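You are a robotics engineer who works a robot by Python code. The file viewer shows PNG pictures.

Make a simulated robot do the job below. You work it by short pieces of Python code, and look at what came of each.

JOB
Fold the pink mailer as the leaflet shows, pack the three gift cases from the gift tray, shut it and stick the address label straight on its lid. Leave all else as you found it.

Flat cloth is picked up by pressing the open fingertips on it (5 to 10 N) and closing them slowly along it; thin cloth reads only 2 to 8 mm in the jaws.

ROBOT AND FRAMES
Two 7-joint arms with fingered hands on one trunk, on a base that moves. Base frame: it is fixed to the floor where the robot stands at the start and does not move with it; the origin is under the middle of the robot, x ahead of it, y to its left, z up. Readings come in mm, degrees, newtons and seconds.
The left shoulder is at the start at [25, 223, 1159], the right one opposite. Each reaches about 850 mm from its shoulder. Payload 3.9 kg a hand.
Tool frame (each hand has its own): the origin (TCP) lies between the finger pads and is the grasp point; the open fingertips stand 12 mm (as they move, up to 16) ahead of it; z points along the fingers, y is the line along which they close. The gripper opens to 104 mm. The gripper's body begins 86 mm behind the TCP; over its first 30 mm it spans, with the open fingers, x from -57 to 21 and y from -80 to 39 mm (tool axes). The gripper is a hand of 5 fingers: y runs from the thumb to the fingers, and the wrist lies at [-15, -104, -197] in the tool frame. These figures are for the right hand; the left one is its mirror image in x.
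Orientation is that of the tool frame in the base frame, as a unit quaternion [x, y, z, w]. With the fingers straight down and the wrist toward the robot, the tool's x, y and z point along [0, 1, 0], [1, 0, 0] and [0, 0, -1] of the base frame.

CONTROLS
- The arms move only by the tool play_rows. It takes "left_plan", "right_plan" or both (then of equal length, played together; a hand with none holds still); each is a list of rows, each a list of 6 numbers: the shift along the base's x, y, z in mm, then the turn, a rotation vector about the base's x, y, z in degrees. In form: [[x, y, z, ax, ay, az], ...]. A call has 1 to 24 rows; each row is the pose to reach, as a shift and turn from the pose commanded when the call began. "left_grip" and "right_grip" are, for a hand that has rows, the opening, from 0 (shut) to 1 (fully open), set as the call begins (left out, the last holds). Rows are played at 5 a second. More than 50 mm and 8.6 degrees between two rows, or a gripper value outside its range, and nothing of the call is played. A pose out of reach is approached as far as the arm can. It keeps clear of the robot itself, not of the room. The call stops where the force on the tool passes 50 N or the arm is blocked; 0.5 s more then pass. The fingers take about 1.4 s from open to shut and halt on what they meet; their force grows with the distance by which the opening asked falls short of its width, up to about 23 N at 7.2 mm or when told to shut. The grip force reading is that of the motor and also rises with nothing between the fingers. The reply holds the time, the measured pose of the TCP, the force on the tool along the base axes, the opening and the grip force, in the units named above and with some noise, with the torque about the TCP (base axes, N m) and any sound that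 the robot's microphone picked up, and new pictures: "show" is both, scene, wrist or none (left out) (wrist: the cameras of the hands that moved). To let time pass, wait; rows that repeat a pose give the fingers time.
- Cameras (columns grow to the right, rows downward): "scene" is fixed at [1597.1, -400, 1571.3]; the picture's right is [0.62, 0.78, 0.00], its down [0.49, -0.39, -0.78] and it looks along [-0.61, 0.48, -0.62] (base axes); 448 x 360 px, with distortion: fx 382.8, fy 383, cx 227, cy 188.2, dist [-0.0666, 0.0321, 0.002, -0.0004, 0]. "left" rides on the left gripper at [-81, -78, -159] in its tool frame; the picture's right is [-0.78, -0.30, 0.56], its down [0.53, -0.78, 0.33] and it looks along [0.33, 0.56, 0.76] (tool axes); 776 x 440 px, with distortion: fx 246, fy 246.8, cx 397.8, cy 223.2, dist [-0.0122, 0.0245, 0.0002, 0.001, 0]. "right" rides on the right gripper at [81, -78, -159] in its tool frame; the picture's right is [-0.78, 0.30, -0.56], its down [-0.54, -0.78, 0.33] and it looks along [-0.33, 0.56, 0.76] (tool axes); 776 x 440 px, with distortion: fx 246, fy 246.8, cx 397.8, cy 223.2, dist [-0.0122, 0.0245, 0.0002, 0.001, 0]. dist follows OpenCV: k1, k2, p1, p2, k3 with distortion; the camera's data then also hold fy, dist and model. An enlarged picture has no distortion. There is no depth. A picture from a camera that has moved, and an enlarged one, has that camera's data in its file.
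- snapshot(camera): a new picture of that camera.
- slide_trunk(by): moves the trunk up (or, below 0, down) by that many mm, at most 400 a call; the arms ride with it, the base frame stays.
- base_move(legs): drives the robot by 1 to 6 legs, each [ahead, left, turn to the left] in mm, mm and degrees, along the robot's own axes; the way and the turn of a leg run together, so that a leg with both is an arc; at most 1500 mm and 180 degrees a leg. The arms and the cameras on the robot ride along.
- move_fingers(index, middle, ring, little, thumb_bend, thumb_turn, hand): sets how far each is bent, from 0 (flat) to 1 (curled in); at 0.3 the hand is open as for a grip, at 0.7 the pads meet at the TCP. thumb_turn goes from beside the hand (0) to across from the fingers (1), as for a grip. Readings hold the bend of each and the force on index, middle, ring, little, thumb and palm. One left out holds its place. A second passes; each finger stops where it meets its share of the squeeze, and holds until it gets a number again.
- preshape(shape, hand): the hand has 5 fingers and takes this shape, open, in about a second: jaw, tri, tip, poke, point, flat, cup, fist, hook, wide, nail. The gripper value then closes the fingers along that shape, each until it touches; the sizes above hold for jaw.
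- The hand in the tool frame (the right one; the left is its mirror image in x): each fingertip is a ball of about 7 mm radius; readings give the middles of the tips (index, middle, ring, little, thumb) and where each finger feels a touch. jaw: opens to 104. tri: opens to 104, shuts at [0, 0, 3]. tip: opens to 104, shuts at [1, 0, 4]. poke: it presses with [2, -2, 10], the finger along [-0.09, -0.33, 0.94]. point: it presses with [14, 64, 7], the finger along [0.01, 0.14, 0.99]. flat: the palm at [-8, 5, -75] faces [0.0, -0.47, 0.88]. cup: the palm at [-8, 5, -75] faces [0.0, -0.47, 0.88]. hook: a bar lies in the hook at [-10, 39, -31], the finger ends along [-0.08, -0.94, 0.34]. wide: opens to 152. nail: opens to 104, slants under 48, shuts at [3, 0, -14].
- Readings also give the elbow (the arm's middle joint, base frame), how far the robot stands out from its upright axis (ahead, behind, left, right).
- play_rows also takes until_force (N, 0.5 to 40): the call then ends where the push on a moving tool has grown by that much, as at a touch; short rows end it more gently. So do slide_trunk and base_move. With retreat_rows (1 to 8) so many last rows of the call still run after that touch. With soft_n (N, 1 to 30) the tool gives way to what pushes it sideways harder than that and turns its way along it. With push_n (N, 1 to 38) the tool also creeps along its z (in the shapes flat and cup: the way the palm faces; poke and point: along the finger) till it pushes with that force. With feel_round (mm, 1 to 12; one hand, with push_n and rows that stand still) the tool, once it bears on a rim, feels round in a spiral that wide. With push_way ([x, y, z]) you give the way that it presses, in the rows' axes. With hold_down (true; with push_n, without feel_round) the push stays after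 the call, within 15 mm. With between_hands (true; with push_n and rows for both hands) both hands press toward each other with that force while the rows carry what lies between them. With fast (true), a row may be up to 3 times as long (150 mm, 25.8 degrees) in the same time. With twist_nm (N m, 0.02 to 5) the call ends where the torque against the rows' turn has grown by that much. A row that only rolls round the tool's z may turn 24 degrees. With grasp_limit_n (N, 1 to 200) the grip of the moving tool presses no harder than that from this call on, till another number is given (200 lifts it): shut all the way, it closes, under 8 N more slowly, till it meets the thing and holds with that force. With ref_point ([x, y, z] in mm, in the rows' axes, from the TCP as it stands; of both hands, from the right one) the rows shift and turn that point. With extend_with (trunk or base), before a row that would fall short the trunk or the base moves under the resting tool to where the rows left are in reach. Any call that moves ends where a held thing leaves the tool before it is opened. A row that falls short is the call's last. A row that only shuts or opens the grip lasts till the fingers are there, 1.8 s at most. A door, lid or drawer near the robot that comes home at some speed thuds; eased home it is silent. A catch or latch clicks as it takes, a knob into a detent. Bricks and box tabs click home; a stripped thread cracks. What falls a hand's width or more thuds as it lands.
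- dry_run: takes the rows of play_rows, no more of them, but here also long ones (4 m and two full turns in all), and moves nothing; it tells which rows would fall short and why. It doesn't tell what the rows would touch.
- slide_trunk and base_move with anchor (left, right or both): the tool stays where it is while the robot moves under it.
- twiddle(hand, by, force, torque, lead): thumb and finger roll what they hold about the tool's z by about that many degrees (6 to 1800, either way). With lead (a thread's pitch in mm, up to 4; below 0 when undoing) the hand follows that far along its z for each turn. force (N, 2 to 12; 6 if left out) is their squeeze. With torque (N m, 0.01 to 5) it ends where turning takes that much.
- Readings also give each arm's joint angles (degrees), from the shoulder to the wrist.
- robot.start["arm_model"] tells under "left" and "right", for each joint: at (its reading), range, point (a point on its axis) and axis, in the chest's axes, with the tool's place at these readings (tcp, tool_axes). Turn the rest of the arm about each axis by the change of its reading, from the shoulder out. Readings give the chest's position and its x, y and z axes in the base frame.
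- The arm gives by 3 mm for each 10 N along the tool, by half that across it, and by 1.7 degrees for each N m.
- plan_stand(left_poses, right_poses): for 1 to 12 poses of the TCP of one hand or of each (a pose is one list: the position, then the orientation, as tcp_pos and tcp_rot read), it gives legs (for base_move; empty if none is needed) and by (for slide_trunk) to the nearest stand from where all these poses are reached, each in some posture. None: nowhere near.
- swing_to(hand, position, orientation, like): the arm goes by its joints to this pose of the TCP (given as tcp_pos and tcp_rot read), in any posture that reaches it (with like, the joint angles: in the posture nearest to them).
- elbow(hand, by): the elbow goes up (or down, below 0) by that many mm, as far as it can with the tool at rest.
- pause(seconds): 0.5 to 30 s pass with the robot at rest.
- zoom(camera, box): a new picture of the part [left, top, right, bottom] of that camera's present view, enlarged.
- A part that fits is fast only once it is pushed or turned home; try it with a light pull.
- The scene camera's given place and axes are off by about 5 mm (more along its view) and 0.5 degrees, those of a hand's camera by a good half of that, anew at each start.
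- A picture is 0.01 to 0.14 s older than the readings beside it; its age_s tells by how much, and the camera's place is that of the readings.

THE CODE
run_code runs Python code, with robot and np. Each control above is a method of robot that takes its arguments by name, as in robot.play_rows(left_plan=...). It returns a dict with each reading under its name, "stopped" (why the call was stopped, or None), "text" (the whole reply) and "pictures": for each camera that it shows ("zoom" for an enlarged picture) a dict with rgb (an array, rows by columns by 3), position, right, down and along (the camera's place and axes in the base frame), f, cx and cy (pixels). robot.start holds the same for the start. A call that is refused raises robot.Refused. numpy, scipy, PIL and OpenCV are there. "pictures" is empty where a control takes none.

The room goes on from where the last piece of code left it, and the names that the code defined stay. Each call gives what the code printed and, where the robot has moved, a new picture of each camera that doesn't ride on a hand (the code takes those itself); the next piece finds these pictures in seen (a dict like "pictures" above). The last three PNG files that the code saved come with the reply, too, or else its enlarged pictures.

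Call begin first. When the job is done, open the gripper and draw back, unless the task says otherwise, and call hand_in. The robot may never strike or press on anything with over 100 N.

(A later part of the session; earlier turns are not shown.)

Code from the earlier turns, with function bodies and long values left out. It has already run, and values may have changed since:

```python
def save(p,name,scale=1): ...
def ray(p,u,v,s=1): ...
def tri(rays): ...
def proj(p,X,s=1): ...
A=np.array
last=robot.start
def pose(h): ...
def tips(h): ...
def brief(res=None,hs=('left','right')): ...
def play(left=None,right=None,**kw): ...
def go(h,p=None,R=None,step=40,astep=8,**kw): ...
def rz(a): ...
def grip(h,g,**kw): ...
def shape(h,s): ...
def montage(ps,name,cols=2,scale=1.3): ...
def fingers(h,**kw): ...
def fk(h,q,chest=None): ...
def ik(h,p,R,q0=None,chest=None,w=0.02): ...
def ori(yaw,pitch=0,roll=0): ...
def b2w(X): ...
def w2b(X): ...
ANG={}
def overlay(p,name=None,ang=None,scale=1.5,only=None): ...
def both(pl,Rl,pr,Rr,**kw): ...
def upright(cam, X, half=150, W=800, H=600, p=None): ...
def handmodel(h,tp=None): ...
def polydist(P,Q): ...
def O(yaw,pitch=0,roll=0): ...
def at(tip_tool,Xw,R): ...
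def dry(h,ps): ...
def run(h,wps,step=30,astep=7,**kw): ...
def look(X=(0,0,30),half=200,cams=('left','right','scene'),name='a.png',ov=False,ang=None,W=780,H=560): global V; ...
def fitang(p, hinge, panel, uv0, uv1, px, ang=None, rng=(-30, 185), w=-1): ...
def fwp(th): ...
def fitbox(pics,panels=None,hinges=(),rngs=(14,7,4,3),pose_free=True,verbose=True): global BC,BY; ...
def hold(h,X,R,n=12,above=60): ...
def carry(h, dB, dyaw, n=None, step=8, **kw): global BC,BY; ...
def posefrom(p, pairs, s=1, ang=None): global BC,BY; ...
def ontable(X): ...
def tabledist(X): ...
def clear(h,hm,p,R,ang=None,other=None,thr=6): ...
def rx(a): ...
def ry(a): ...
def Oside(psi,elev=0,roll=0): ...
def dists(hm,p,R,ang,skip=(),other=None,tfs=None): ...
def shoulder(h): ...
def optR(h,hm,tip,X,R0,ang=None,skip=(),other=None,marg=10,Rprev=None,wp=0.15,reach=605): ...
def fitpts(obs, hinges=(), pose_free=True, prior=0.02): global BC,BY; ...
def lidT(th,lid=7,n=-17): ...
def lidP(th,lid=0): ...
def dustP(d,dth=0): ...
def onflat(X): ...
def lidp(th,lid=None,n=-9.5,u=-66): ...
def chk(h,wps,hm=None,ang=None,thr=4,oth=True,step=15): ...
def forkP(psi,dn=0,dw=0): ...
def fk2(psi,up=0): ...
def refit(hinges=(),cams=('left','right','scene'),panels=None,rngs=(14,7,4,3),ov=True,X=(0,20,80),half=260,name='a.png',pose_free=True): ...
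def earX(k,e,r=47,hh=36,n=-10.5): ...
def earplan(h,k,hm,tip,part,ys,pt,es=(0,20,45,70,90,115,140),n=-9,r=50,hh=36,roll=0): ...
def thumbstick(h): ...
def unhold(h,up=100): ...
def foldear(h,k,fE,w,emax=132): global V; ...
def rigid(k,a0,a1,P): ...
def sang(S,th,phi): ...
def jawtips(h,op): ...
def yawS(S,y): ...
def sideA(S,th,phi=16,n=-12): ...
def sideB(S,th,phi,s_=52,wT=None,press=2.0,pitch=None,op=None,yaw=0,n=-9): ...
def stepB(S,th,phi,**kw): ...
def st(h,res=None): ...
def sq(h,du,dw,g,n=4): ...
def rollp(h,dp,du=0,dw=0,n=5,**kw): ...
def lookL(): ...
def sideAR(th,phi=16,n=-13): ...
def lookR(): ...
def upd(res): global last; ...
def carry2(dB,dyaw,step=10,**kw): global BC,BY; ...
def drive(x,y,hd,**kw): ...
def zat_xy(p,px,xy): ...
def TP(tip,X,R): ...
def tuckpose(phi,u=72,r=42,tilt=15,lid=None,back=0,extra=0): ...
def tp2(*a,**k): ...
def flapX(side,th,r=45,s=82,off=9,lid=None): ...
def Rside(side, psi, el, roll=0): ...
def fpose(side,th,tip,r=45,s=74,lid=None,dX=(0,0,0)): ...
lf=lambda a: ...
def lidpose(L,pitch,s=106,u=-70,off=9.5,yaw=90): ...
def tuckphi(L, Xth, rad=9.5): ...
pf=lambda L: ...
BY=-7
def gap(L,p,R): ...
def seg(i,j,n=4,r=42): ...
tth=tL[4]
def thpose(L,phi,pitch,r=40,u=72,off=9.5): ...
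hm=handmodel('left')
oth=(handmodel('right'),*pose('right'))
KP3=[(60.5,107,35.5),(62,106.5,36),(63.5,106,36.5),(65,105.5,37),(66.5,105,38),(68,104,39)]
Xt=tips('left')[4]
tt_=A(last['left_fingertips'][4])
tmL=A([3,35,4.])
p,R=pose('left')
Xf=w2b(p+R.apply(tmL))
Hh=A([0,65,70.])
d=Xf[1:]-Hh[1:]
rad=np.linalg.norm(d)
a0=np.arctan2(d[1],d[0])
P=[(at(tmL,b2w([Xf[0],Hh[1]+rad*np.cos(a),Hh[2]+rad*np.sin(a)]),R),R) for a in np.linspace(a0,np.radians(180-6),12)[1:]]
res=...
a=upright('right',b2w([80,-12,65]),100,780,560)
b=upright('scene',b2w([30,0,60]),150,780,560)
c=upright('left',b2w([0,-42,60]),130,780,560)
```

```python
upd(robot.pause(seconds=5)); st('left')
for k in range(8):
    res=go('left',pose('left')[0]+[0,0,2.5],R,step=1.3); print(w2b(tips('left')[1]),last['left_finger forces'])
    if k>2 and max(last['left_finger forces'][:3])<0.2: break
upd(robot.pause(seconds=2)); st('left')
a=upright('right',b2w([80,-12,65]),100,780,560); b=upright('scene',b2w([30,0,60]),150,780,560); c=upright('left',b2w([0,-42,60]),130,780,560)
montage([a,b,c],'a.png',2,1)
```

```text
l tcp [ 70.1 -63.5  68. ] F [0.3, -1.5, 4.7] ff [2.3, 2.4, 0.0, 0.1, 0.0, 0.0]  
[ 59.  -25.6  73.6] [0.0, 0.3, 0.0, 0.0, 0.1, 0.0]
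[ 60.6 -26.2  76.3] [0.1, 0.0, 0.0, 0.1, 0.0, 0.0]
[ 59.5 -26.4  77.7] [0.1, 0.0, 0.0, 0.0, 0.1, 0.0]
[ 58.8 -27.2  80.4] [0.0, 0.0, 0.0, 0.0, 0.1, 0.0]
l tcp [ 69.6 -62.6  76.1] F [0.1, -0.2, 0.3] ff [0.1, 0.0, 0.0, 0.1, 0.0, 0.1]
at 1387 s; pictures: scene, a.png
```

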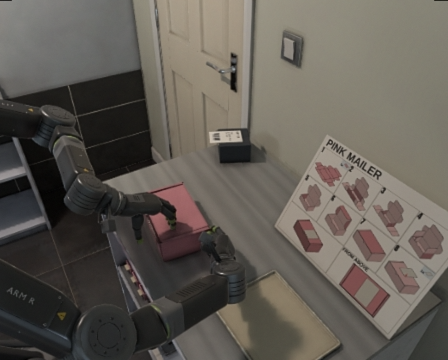

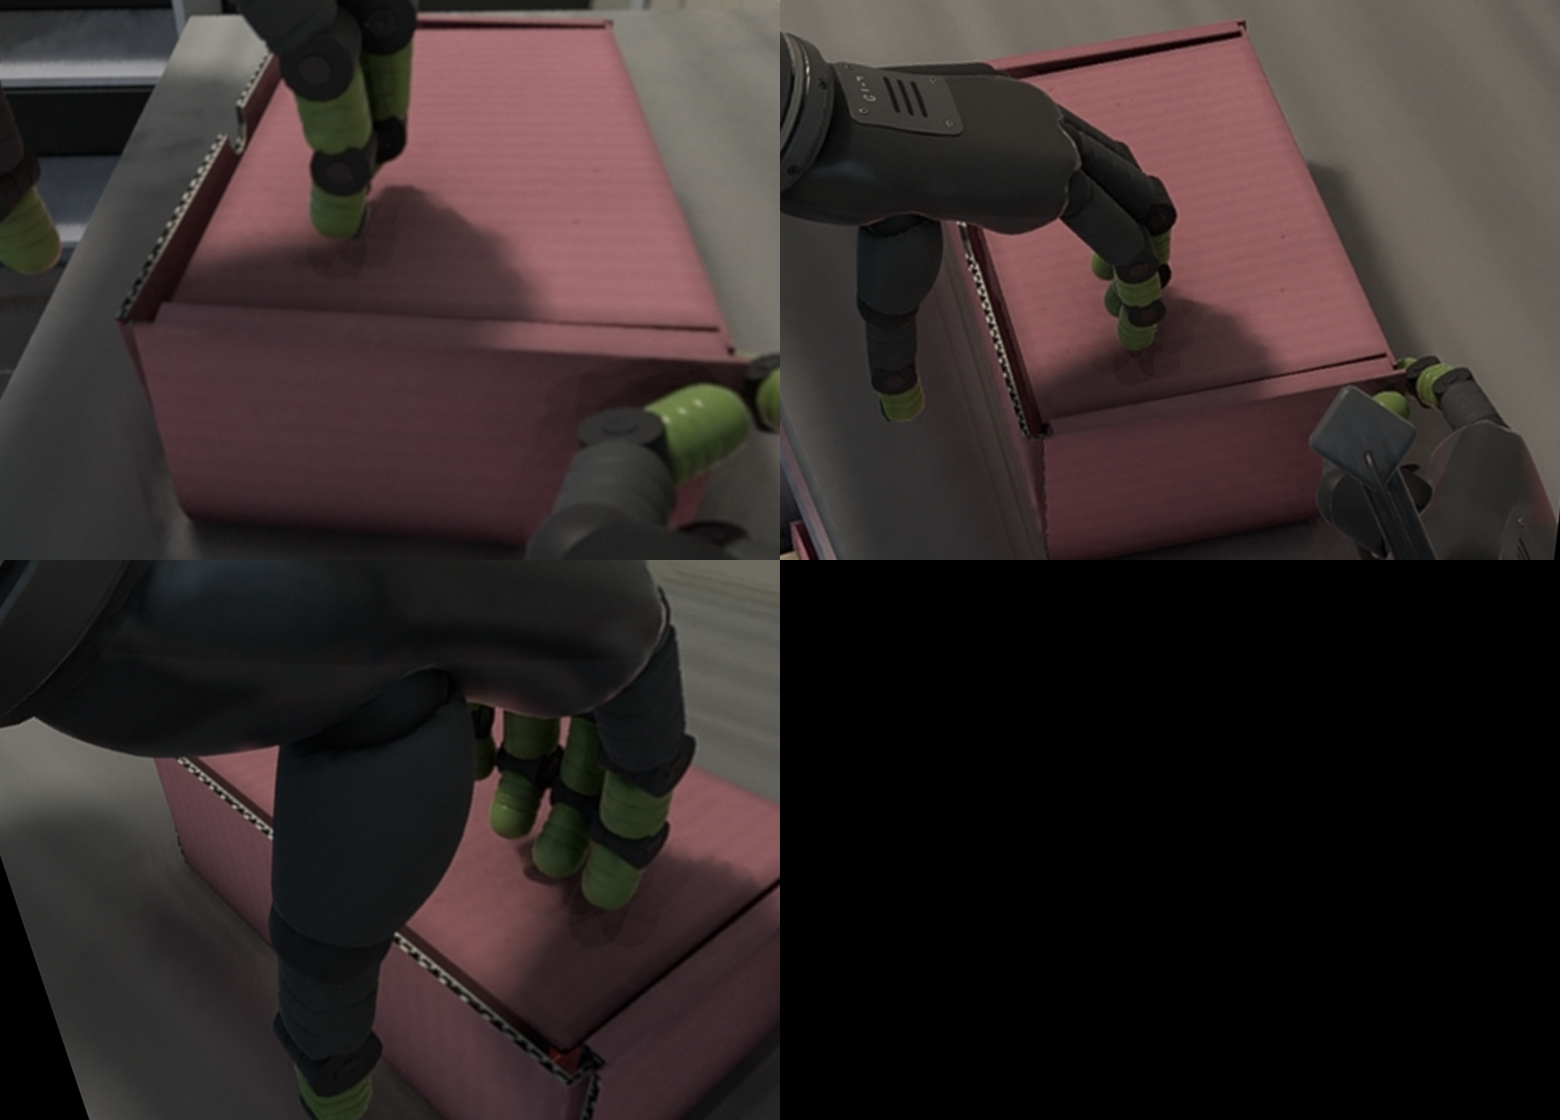

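```python
ANG.update(lid=92.3,tuck=86,dL=90,dR=90)
p,R=pose('right'); run('right',[(p+rz(BY).apply([8,8,0]),R),(p+rz(BY).apply([50,15,30]),R),(b2w([260,-30,190]),Rside(1,0,50))],step=15)
run('left',[(b2w([70,-62,140]),O(90,13)),(b2w([-60,-40,200]),O(90,10))]); grip('left',1.0)
dry('left',[(A([650,60,1000.]),ori(75,20))])
go('left',[650,60,1000],ori(75,20)); upd(robot.pause(seconds=0.6))
D1=upright('left',[690,310,860],110,1000,750); DS=upright('scene',[690,310,860],110,1000,750); save(D1,'a.png'); save(DS,'b.png')
```

```text
every row is in reach
at 1402 s; pictures: scene, a.png, b.png
```

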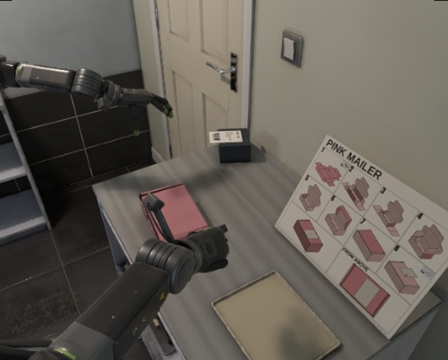

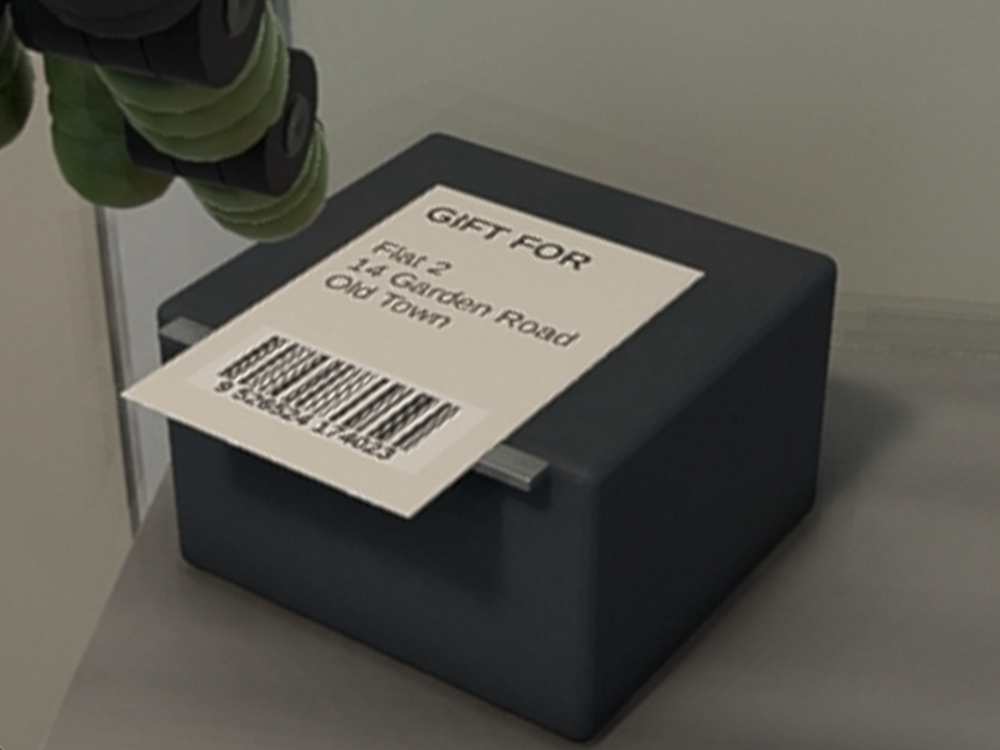

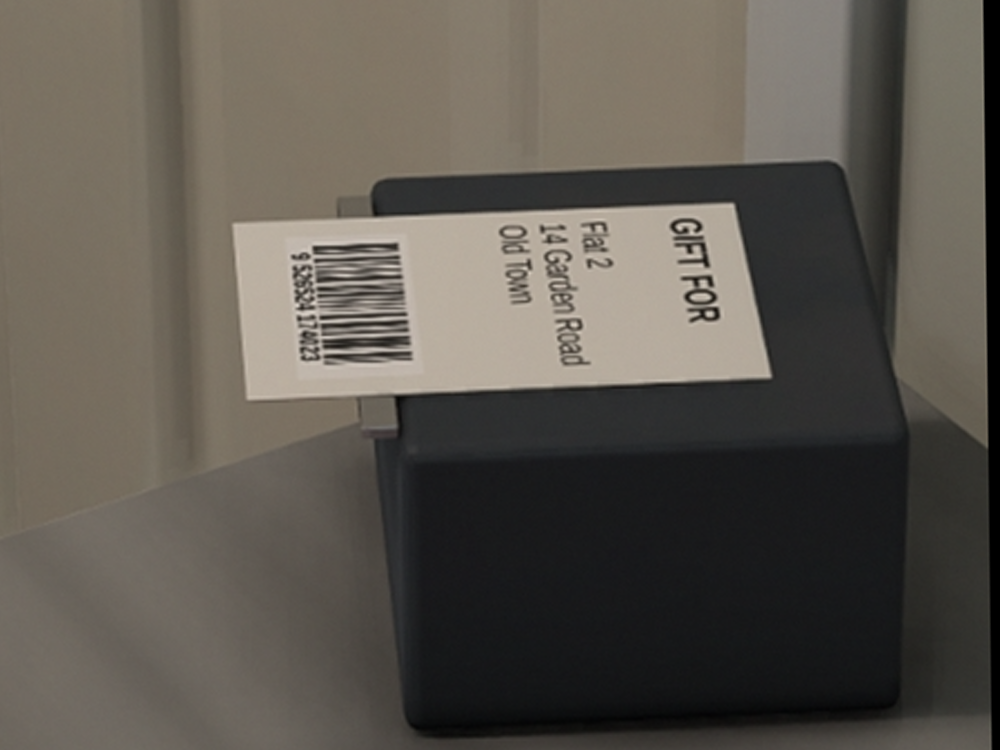

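```python
PL={}
for n,a,b in [('NL',(121,395),(232,223)),('NR',(410,518),(247,400)),('FR',(705,273),(772,378)),('FL',(438,185),(734,203)),('barR',(527,478),(362,431)),('barL',(160,332),(337,198)),('topNR',(590,478),(408,453)),('topFR',(836,262),(908,433)),('botNR',(583,742),(412,731))]:
    X,r=tri([ray(D1,*a),ray(DS,*b)]); PL[n]=X; print(n,X,r)
e=(PL['FR']-PL['NR'])+(PL['FL']-PL['NL']); print(np.linalg.norm(e)/2,np.degrees(np.arctan2(e[1],e[0])),np.linalg.norm(PL['NR']-PL['NL']),np.linalg.norm(PL['FR']-PL['FL']))
```

```text
NL [608.8 295.7 864.8] [1.5, 1.5]
NR [673.2 252.9 865.4] [1.7, 1.7]
FR [736.6 348.3 865.7] [1.4, 1.4]
FL [672.4 391.3 865.1] [1.4, 1.4]
barR [696.2 267.  864.2] [0.9, 0.9]
barL [613.1 322.4 863.9] [1.4, 1.4]
topNR [708.9 269.6 863.3] [1.5, 1.5]
topFR [768.5 359.7 862.7] [1.7, 1.7]
botNR [709.1 269.7 791. ] [1.3, 1.3]
114.65943933809704 56.37456127000655 77.31995488260054 77.32183649708426
at 1402 s; pictures: none, as the robot has not moved
```

```python
Nc=(PL['NL']+PL['NR'])/2; aL=56.4; ad=rz(aL).apply([1,0,0])
t3=A([[-9,20,4],[9,20,4],[24.6,-7.2,-55.6],[35.9,-8.0,-62.0],[0,-21,3.]]); hm3=handmodel('left',t3)
def pickpose(pitch,yaw=aL,back=0,up=0,inn=11):
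    R=ori(yaw,pitch); return Nc+ad*(inn-back)+[0,0,up]-R.apply([0,0,3.5]),R
for pitch in (65,70,75,80):
    for yaw in (56.4,48):
        print(pitch,yaw,[clear('left',hm3,*pickpose(pitch,yaw,b),thr=25) for b in (0,40)])
P=[list(map(float,p))+list(map(float,R.as_quat())) for p,R in (pickpose(72),pickpose(72,back=60),pickpose(72,back=60,up=80),pickpose(72,up=60))]
r=robot.plan_stand(left_poses=P); print(r['text'][:600]); print(last['robot x, y, heading'],last['chest position'],last['trunk travel left (down, up)'])
```

```text
65 56.4 ['', '']
65 48 ['', '']
70 56.4 ['wrist/table:24', '']
70 48 ['', '']
75 56.4 ['wrist/table:13 cam/table:11', 'cam/table:11']
75 48 ['cam/table:11', 'cam/table:11']
80 56.4 ['wrist/table:4 cam/table:-5', 'wrist/table:21 cam/table:-5']
80 48 ['wrist/table:23 cam/table:-5', 'cam/table:-5']
legs: []
by: -300.0
[832.4, -535.4, 83.0] [827.5, -559.0, 1233.2] [-347.0, 45.0]
at 1402 s; pictures: scene
```

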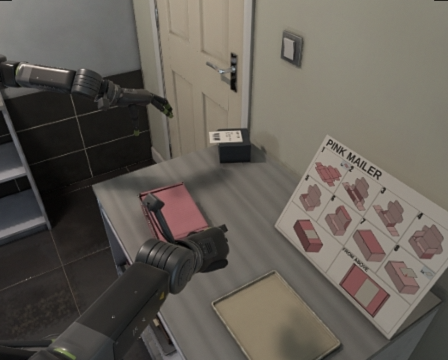

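```python
print(last['right_joint angles'],last['left_joint angles'])
wr=[(A([1190,-130,1130.]),O(160,30))]; chk('right',wr); wl=[(A([650,-60,1120.]),ori(75,30))]; chk('left',wl)
both(*wl[0],*wr[0])
drive(640,-520,78); drive(470,-460,68)
print(last['right_joint angles'],last['left_joint angles'],last['stands out'])
for dz in (0,-100,-180):
    ch=(A(last['chest position'])+[0,0,dz],A(last['chest axes'],float).T)
    for q0 in ([50,40,-60,90,60,-60,20],[30,30,-60,80,0,-60,90],[30,30,-30,70,-60,60,120]):
        q,e=ik('left',*pickpose(70),q0=q0,chest=ch); print(dz,q,round(e,1),fk('left',q,ch)[2][3])
```

```text
[50.4, 77.6, -65.4, 113.8, 76.9, -27.4, 53.7] [67.2, 59.2, -75.9, 106.9, 31.7, -47.2, 57.6]
every row is in reach
every row is in reach
None [638.1, -511.5, 78.2] [ 501.   -24.6 1119.5] [1032.4 -141.3 1131.1]
None [479.1, -443.8, 67.6] [ 427.2   59.5 1119.3] [ 929.7 -149.6 1131.2]
[52.5, 78.4, -43.4, 96.2, 140.0, -59.8, -62.7] [69.3, 75.7, -66.4, 139.5, 29.6, -60.6, 68.4] [514.0, 334.0, 605.0, 604.0]
0 [ 50.3  -1.8 -44.8   7.4  36.5  48.2   2.4] 14.9 [ 395.2 -119.2 1038.3]
0 [ 52.9   4.3 -89.8  19.5 -89.6 -49.8 169. ] 18.5 [ 368.4 -107.1 1038.3]
0 [ 49.4  -5.1  12.5   7.3 -24.1  47.8   7.4] 14.9 [ 395.6 -119.3 1038.4]
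-100 [ 42.5   9.6 -38.7  46.3  48.2  28.6 -17. ] 0.0 [ 322.  -121.6  907.1]
-100 [ 62.1  17.6 -96.3  46.3 -73.5 -50.4 155.3] 0.1 [305.8 -61.5 985.1]
-100 [ 38.6 -12.2  18.4  46.3 -53.   29.7  33.4] 0.0 [ 413.7 -175.8  897. ]
-180 [ 63.7  25.1 -83.7  62.8 -68.2 -42.4 138.5] 0.1 [265.7 -51.3 922.7]
-180 [ 62.2  24.9 -80.8  62.8 -69.9 -41.  137.8] 0.0 [265.4 -54.2 916.6]
-180 [  44.1   15.1  -39.7   62.8 -100.9  -19.8  134.4] 0.0 [ 294.6 -108.   837.2]
at 1409 s; pictures: scene
```

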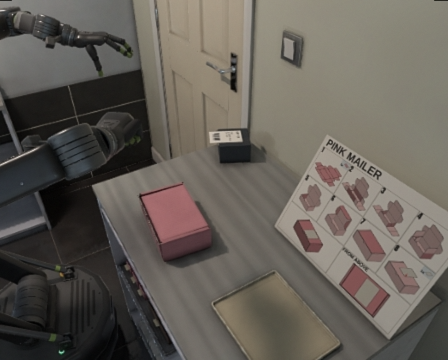

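```python
res=upd(robot.slide_trunk(by=-140)); print(res['stopped'],pose('left')[0],pose('right')[0],last['chest position'],last['stands out'])
shape('left','tri'); grip('left',0.38)
wl=[pickpose(55,back=110,up=50),pickpose(70,back=60)]
chk('left',wl+[pickpose(70)],thr=15)
```

```text
None [429.3  64.9 964.5] [ 929.6 -151.1  992.1] [479.4, -441.5, 1096.0] [520.0, 411.0, 606.0, 598.0]
every row is in reach
at 1414 s; pictures: scene
```

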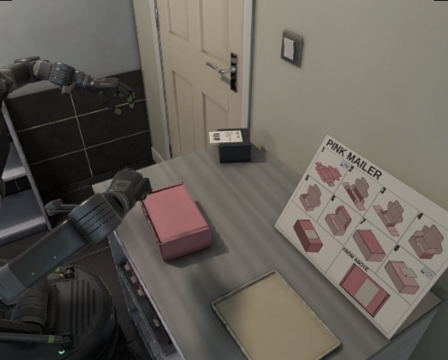

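```python
res=run('left',wl[:1]); res=run('left',wl[1:],step=15,until_force=4); upd(robot.pause(seconds=0.7)); print(res['stopped'],last['left_joint angles'],last['left_elbow'],last['left_fingertips'])
D2=upright('left',Nc+ad*20,90,780,560); D3=upright('scene',Nc,130,780,560); D4=upright('right',Nc,130,780,560); montage([D2,D3,D4],'a.png',2,1)
print(D2['position'],[proj(D2,PL[k])[0] for k in ('NL','NR','barR')])
```

```text
None [30.2, 16.6, -27.6, 85.4, -96.4, -15.5, 118.3] [259.7, -157.0, 803.8] [[-8.1, 26.9, 3.2], [8.6, 25.8, 4.1], [25.8, -7.8, -54.9], [35.7, -7.8, -62.1], [0.1, -26.3, 2.5]]
[586.2  32.6 845.6] [array([199. , 279.3]), array([536.8, 267.3]), array([611. , 279.9])]
at 1421 s; pictures: scene, a.png
```

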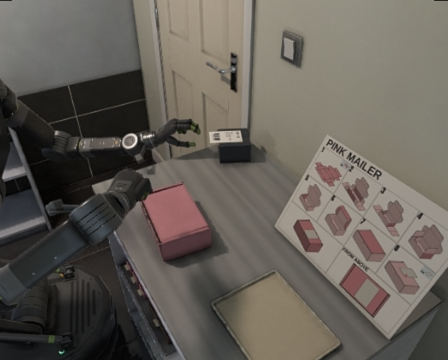

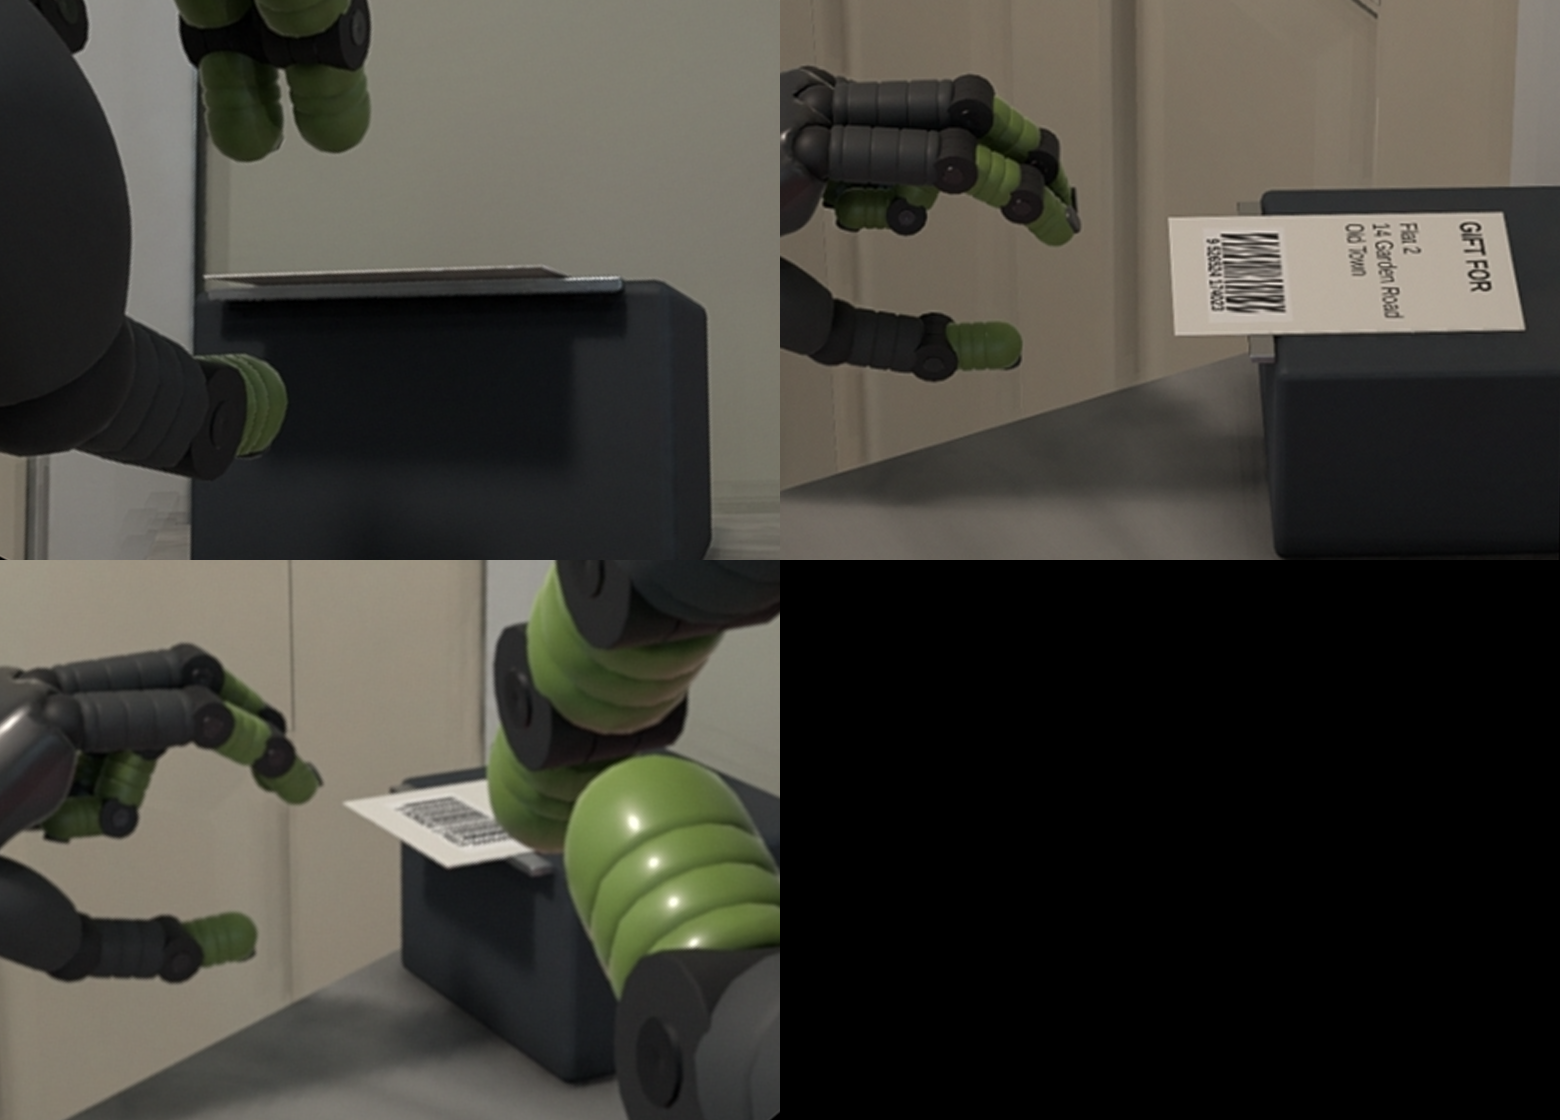

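```python
Nc=Nc+A([1.0,-0.7,0.2])
go('left',*pickpose(72,back=30),step=10,left_grip=0.25); upd(robot.pause(seconds=0.5))
res=go('left',*pickpose(72,inn=10.5),step=4,until_force=2); upd(robot.pause(seconds=0.5)); print(res['stopped'],last['left_finger forces'])
T=tips('left')[[0,1,4]]; print(np.c_[(T-Nc)@ad,(T-Nc)@rz(aL).apply([0,1,0]),T[:,2]-Nc[2]])
D2=upright('left',Nc+ad*10,60,780,560); D3=upright('scene',Nc,80,780,560); D4=upright('right',Nc,80,780,560); montage([D2,D3,D4],'a.png',2,1)
```

```text
None [0.0, 0.0, 0.0, 0.0, 0.1, 0.0]
[[ 17.5  -8.1  17.9]
 [ 17.9   8.9  18.7]
 [  4.   -0.  -20.5]]
at 1425 s; pictures: scene, a.png
```

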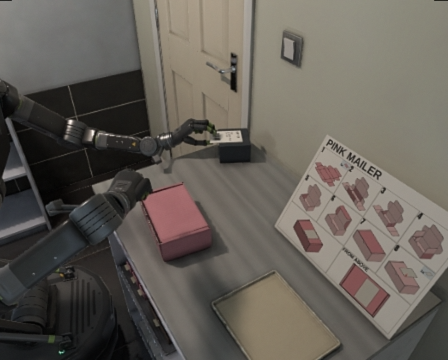

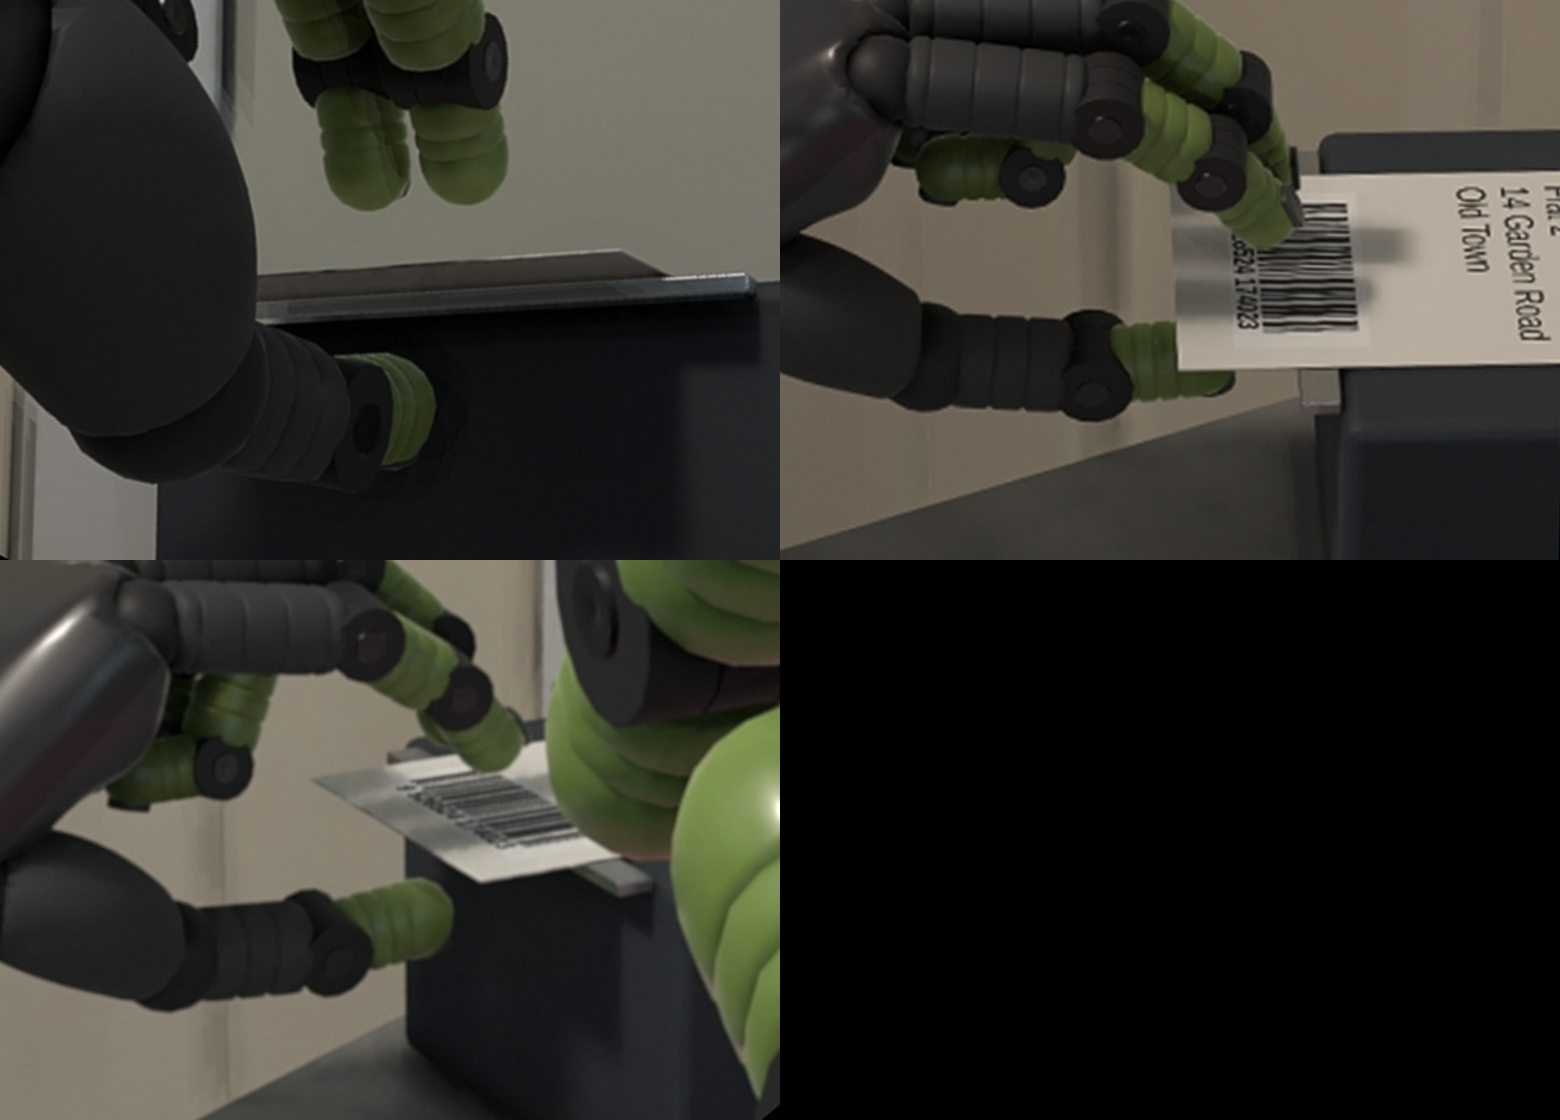

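```python
go('left',pose('left')[0]+ad*2+[0,0,0.8],pose('left')[1],step=2)
res=upd(robot.play_rows(left_plan=[[0]*6]*3,left_grip=0,grasp_limit_n=12)); upd(robot.pause(seconds=0.7)); brief(res,('left',))
T=tips('left')[[0,1,4]]; print(np.c_[(T-Nc)@ad,(T-Nc)@rz(aL).apply([0,1,0]),T[:,2]-Nc[2]])
D2=upright('left',Nc+ad*10,60,780,560); D3=upright('scene',Nc+ad*40,100,780,560); D4=upright('right',Nc,80,780,560); montage([D2,D3,D4],'a.png',2,1)
```

```text
t=1428 stopped=None
 left p=[647.7, 281.9, 867.5] F=[-1.0, 0.6, 1.4] open=0.1 ff=[4.0, 7.9, 0.0, 0.0, 11.3, 0.0]
[[14.8 -8.1  7.2]
 [15.8  8.3  6.2]
 [11.2  0.1 -5.5]]
at 1428 s; pictures: scene, a.png
```

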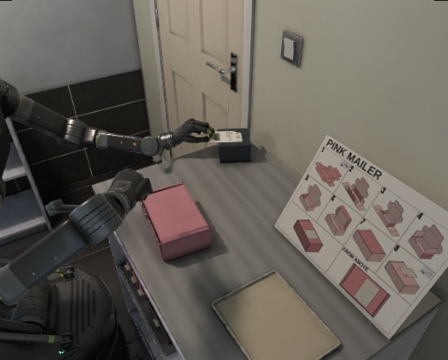

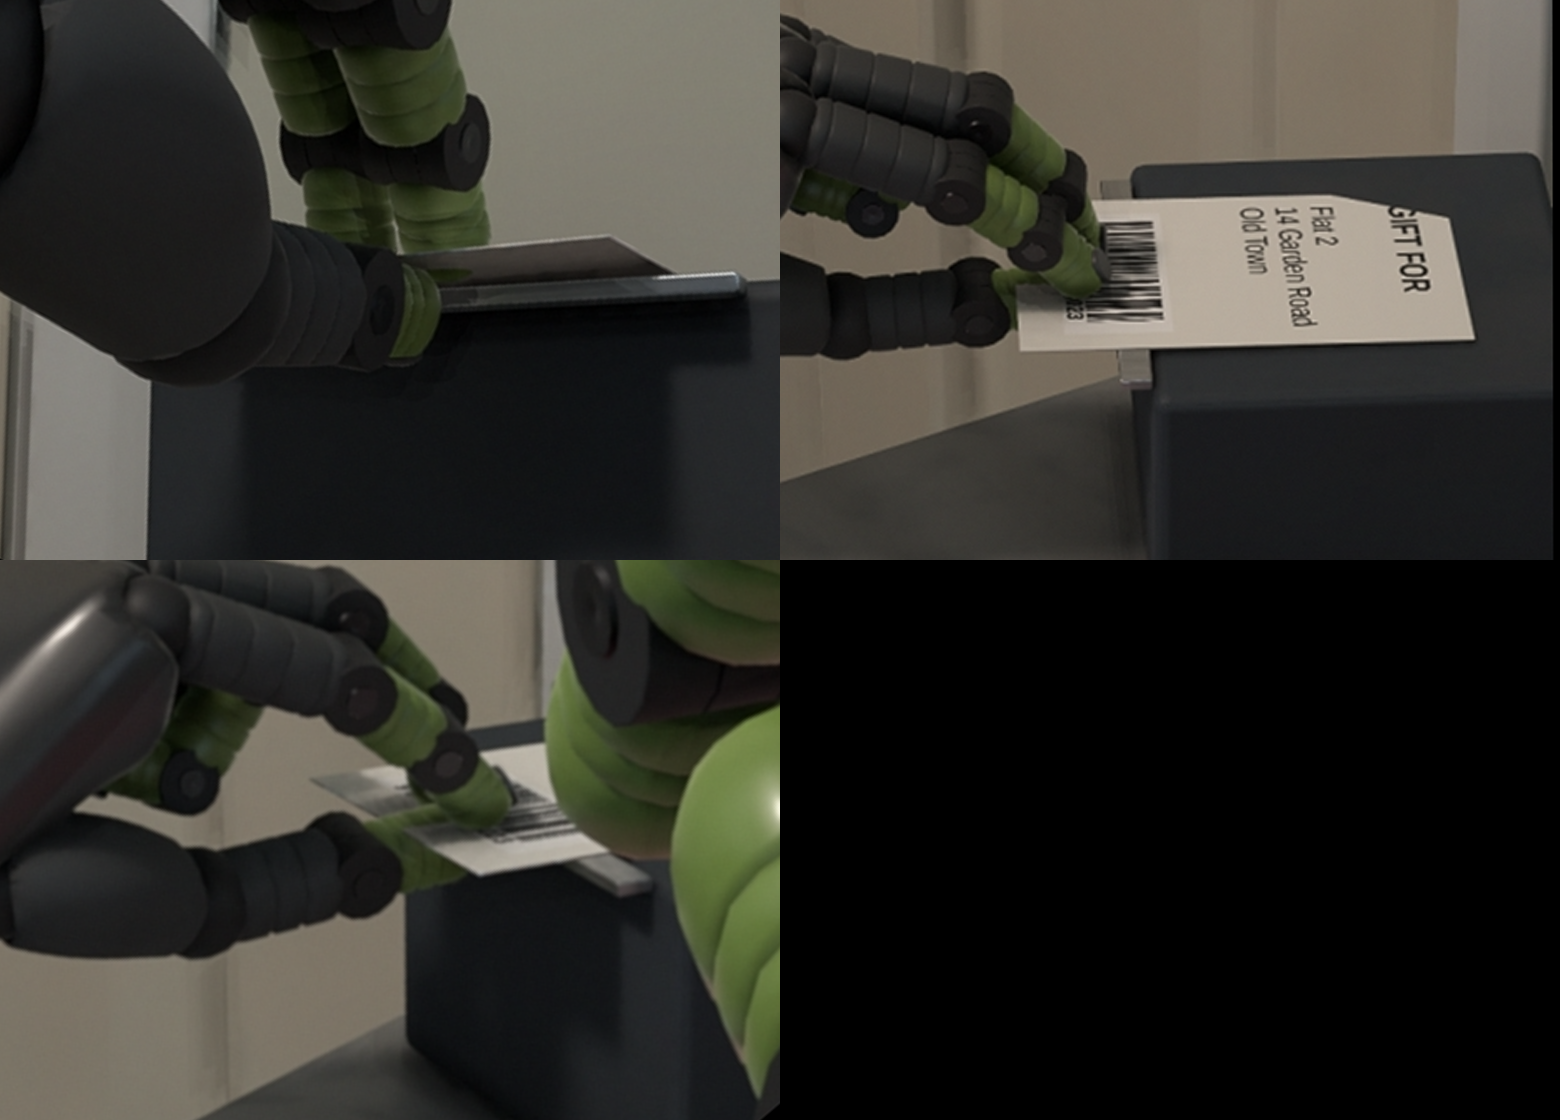

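```python
p0,R0=pose('left')
for k in (1,2,3):
    res=go('left',p0-ad*3*k+[0,0,3*k],ori(aL,72+1.5*k),step=1.2,until_force=4); print(res['stopped'],pose('left')[0],last['left_contact_force'],last['left_finger forces'],last['left_opening'])
    if res['stopped']: break
D2=upright('left',Nc+ad*10,60,780,560); D3=upright('scene',Nc+ad*40,100,780,560); D4=upright('right',Nc,80,780,560); montage([D2,D3,D4],'a.png',2,1)
```

```text
None [645.4 279.6 870.6] [0.2, -0.4, 0.7] [4.5, 6.6, 0.0, 0.0, 10.8, 0.0] 0.1
None [645.6 275.9 872.7] [0.0, 0.7, -0.2] [4.9, 6.2, 0.0, 0.1, 10.7, 0.0] 0.1
None [641.8 274.9 876.9] [-0.4, -0.7, 0.1] [4.8, 5.9, 0.0, 0.1, 10.6, 0.0] 0.1
at 1432 s; pictures: scene, a.png
```

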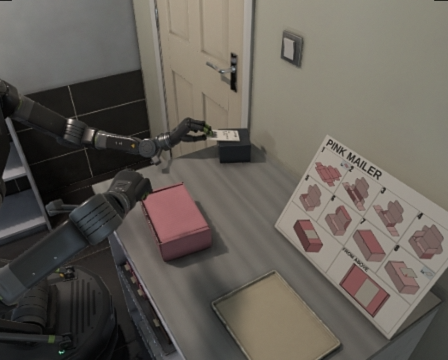

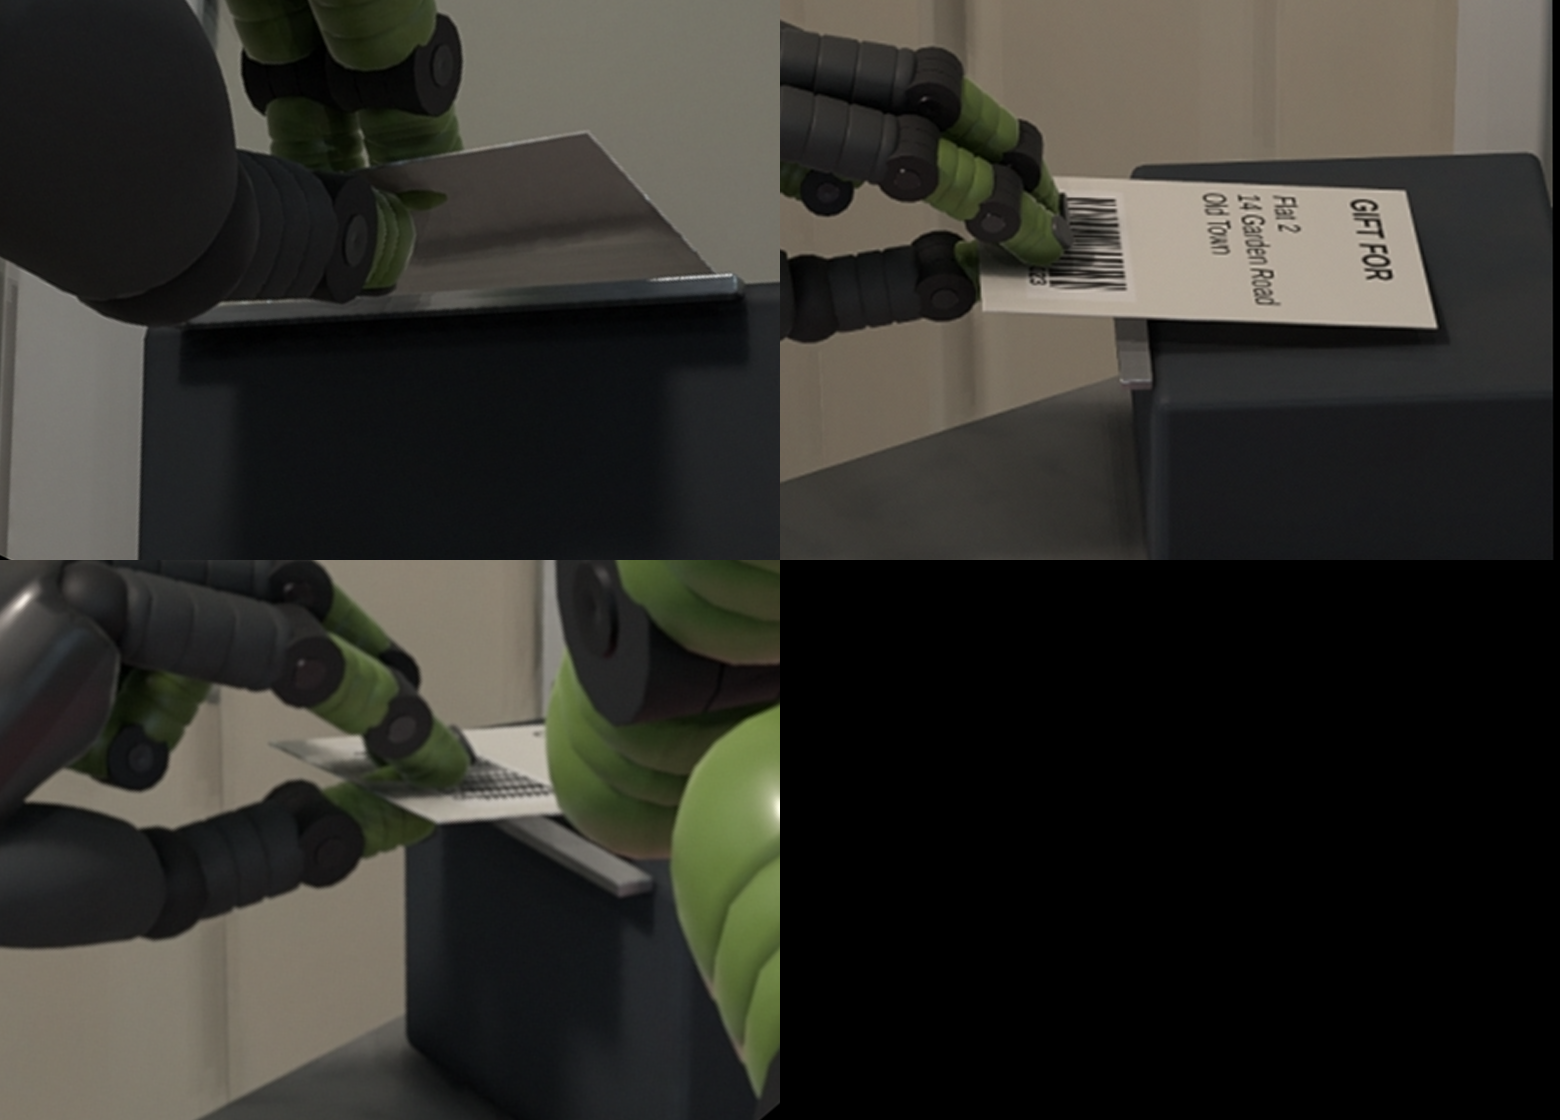

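```python
p1=pose('left')[0]
res=run('left',[(p1+[0,0,25]-ad*8,ori(aL,82)),(p1+[0,0,80]-ad*50,ori(aL,84))],step=6,astep=2); upd(robot.pause(seconds=1)); brief(res,('left',))
Xc=pose('left')[0]+ad*50
D2=upright('left',Xc,90,780,560); D3=upright('scene',Xc,100,780,560); D4=upright('right',Xc,100,780,560); montage([D2,D3,D4],'a.png',2,1)
```

```text
t=1437 stopped=None
 left p=[615.3, 234.7, 956.8] F=[0.8, 0.2, 0.2] open=0.1 ff=[5.0, 5.3, 0.0, 0.1, 10.4, 0.1]
at 1437 s; pictures: scene, a.png
```

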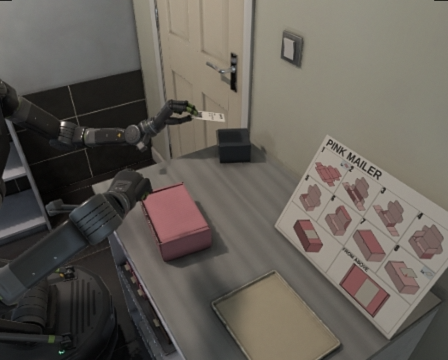

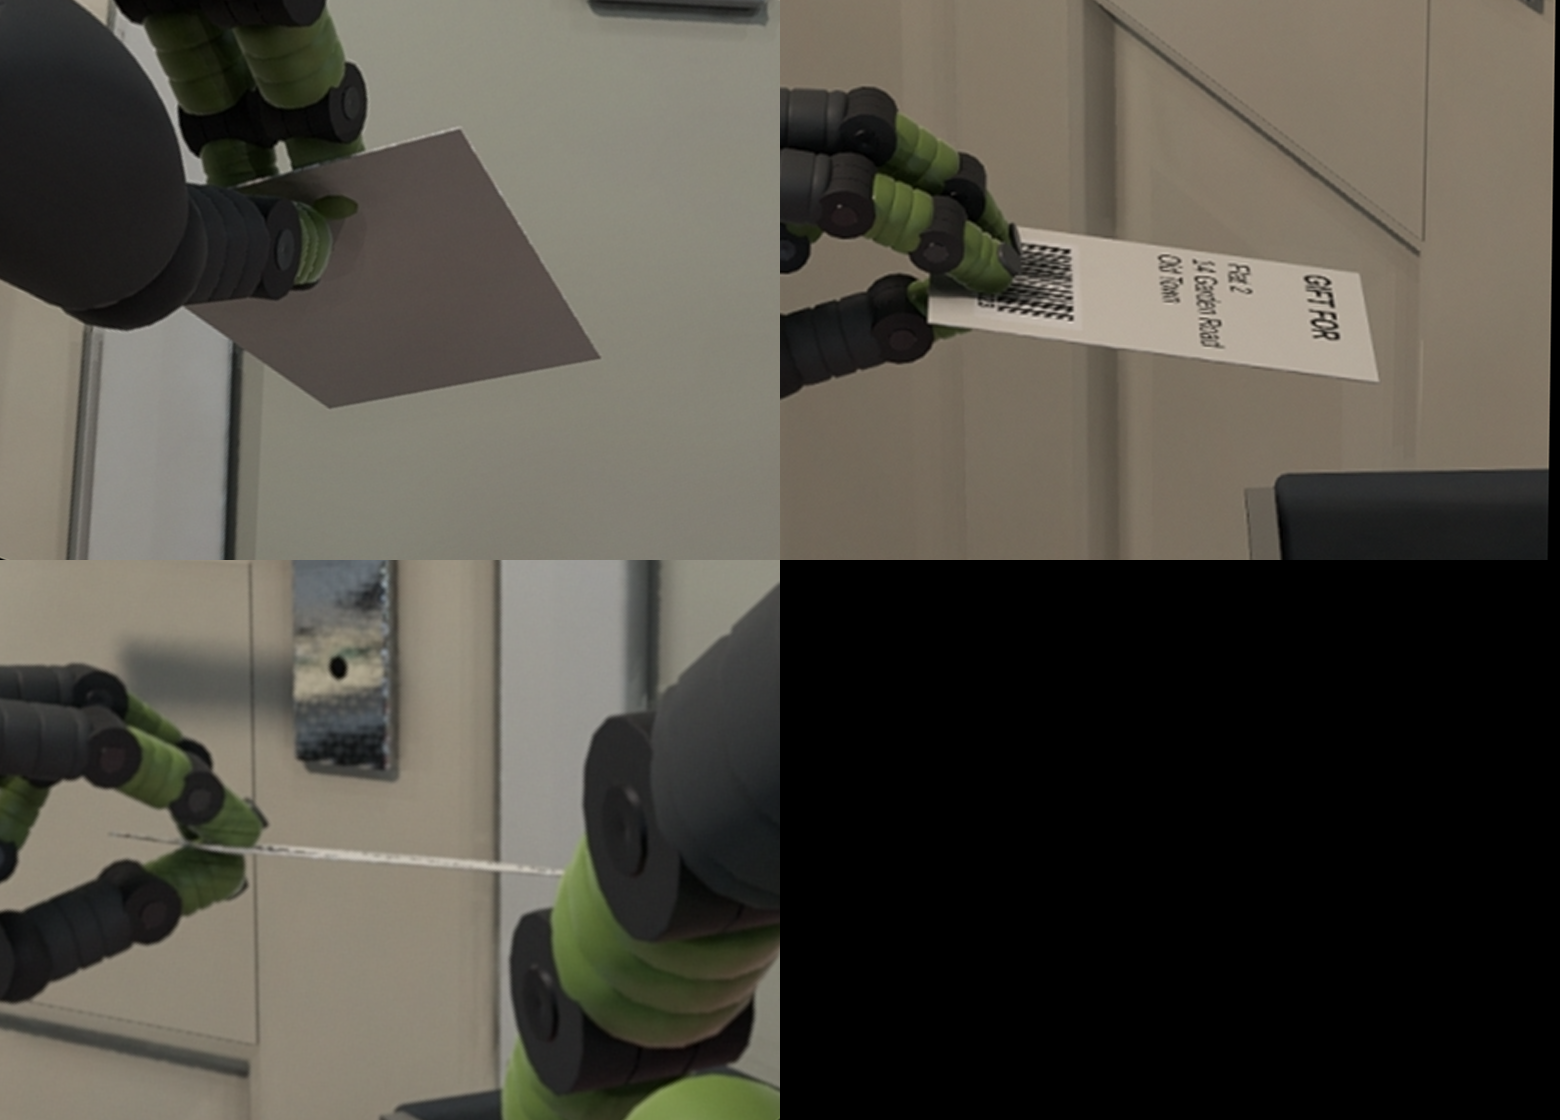

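```python
p,R=pose('left'); LT={}
for n,a,b in [('NR',(462,128),(147,321)),('FR',(601,357),(599,381)),('FL',(330,408),(578,272))]:
    X,r=tri([ray(D2,*a),ray(D3,*b)]); LT[n]=R.inv().apply(X-p); print(n,X,LT[n],r)
print(np.linalg.norm(LT['FR']-LT['NR']),np.linalg.norm(LT['FR']-LT['FL']),last['left_fingertips'])
```

```text
NR [639.3 205.  964.9] [-36.5   6.6 -12.1] [0.5, 0.5]
FR [703.3 298.2 946.2] [-37.7   0.4 102.3] [1.0, 1.0]
FL [639.3 340.5 936.9] [ 39.1  -8.5 102.8] [1.1, 1.1]
114.59907924407572 77.29486000646546 [[-8.4, 7.0, 3.9], [10.0, 4.9, 4.3], [24.4, -3.9, -66.4], [36.9, -5.4, -68.9], [0.1, -5.3, 3.3]]
at 1437 s; pictures: none, as the robot has not moved
```

```python
wl=[(A([530,100,1050.]),ori(62,82))]; dry('left',wl); res=run('left',wl,step=15,astep=3); print(last['left_elbow'],last['left_joint angles'])
drive(560,-590,75); drive(920,-605,83); brief(None,('left',)); print(last['left_elbow'],last['chest position'],last['stands out'])
```

```text
every row is in reach
[180.5, -185.6, 813.2] [21.0, 29.1, -25.7, 131.4, -52.6, -35.6, 70.0]
None [565.5, -585.1, 75.1] [ 549.1  -41.9 1050.2] [ 979.7 -234.1  991.2]
None [926.8, -576.6, 83.3] [ 826.9  -42.4 1050.8] [1282.2 -175.1  989.7]
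t=1445 stopped=None
 left p=[826.9, -42.4, 1050.8] F=[0.3, 0.3, 0.0] open=0.1 ff=[5.4, 5.0, 0.0, 0.1, 10.5, 0.0]
[563.6, -404.0, 815.9] [924.4, -573.6, 1092.7] [538.0, 411.0, 447.0, 599.0]
at 1445 s; pictures: scene
```

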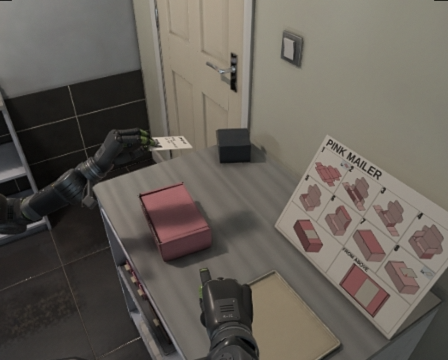

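```python
print(last['right_joint angles'])
wr=[(b2w([250,0,170]),O(165,15))]; chk('right',wr); run('right',wr); upd(robot.pause(seconds=0.7)); print(last['right_joint angles'])
look((0,0,60),150,cams=('right','scene'),ov=False,name='b.png',W=900,H=700)
montage([{'rgb':overlay(V[c],scale=1,only=['lid','front','oL','oR','back'])} for c in ('right','scene')],'a.png',2,1)
```

```text
[26.7, 68.9, 1.1, 102.6, 125.2, -70.0, -50.3]
every row is in reach
[65.0, 43.2, -35.2, 97.9, 94.4, -76.9, -28.3]
at 1447 s; pictures: scene, b.png, a.png
```

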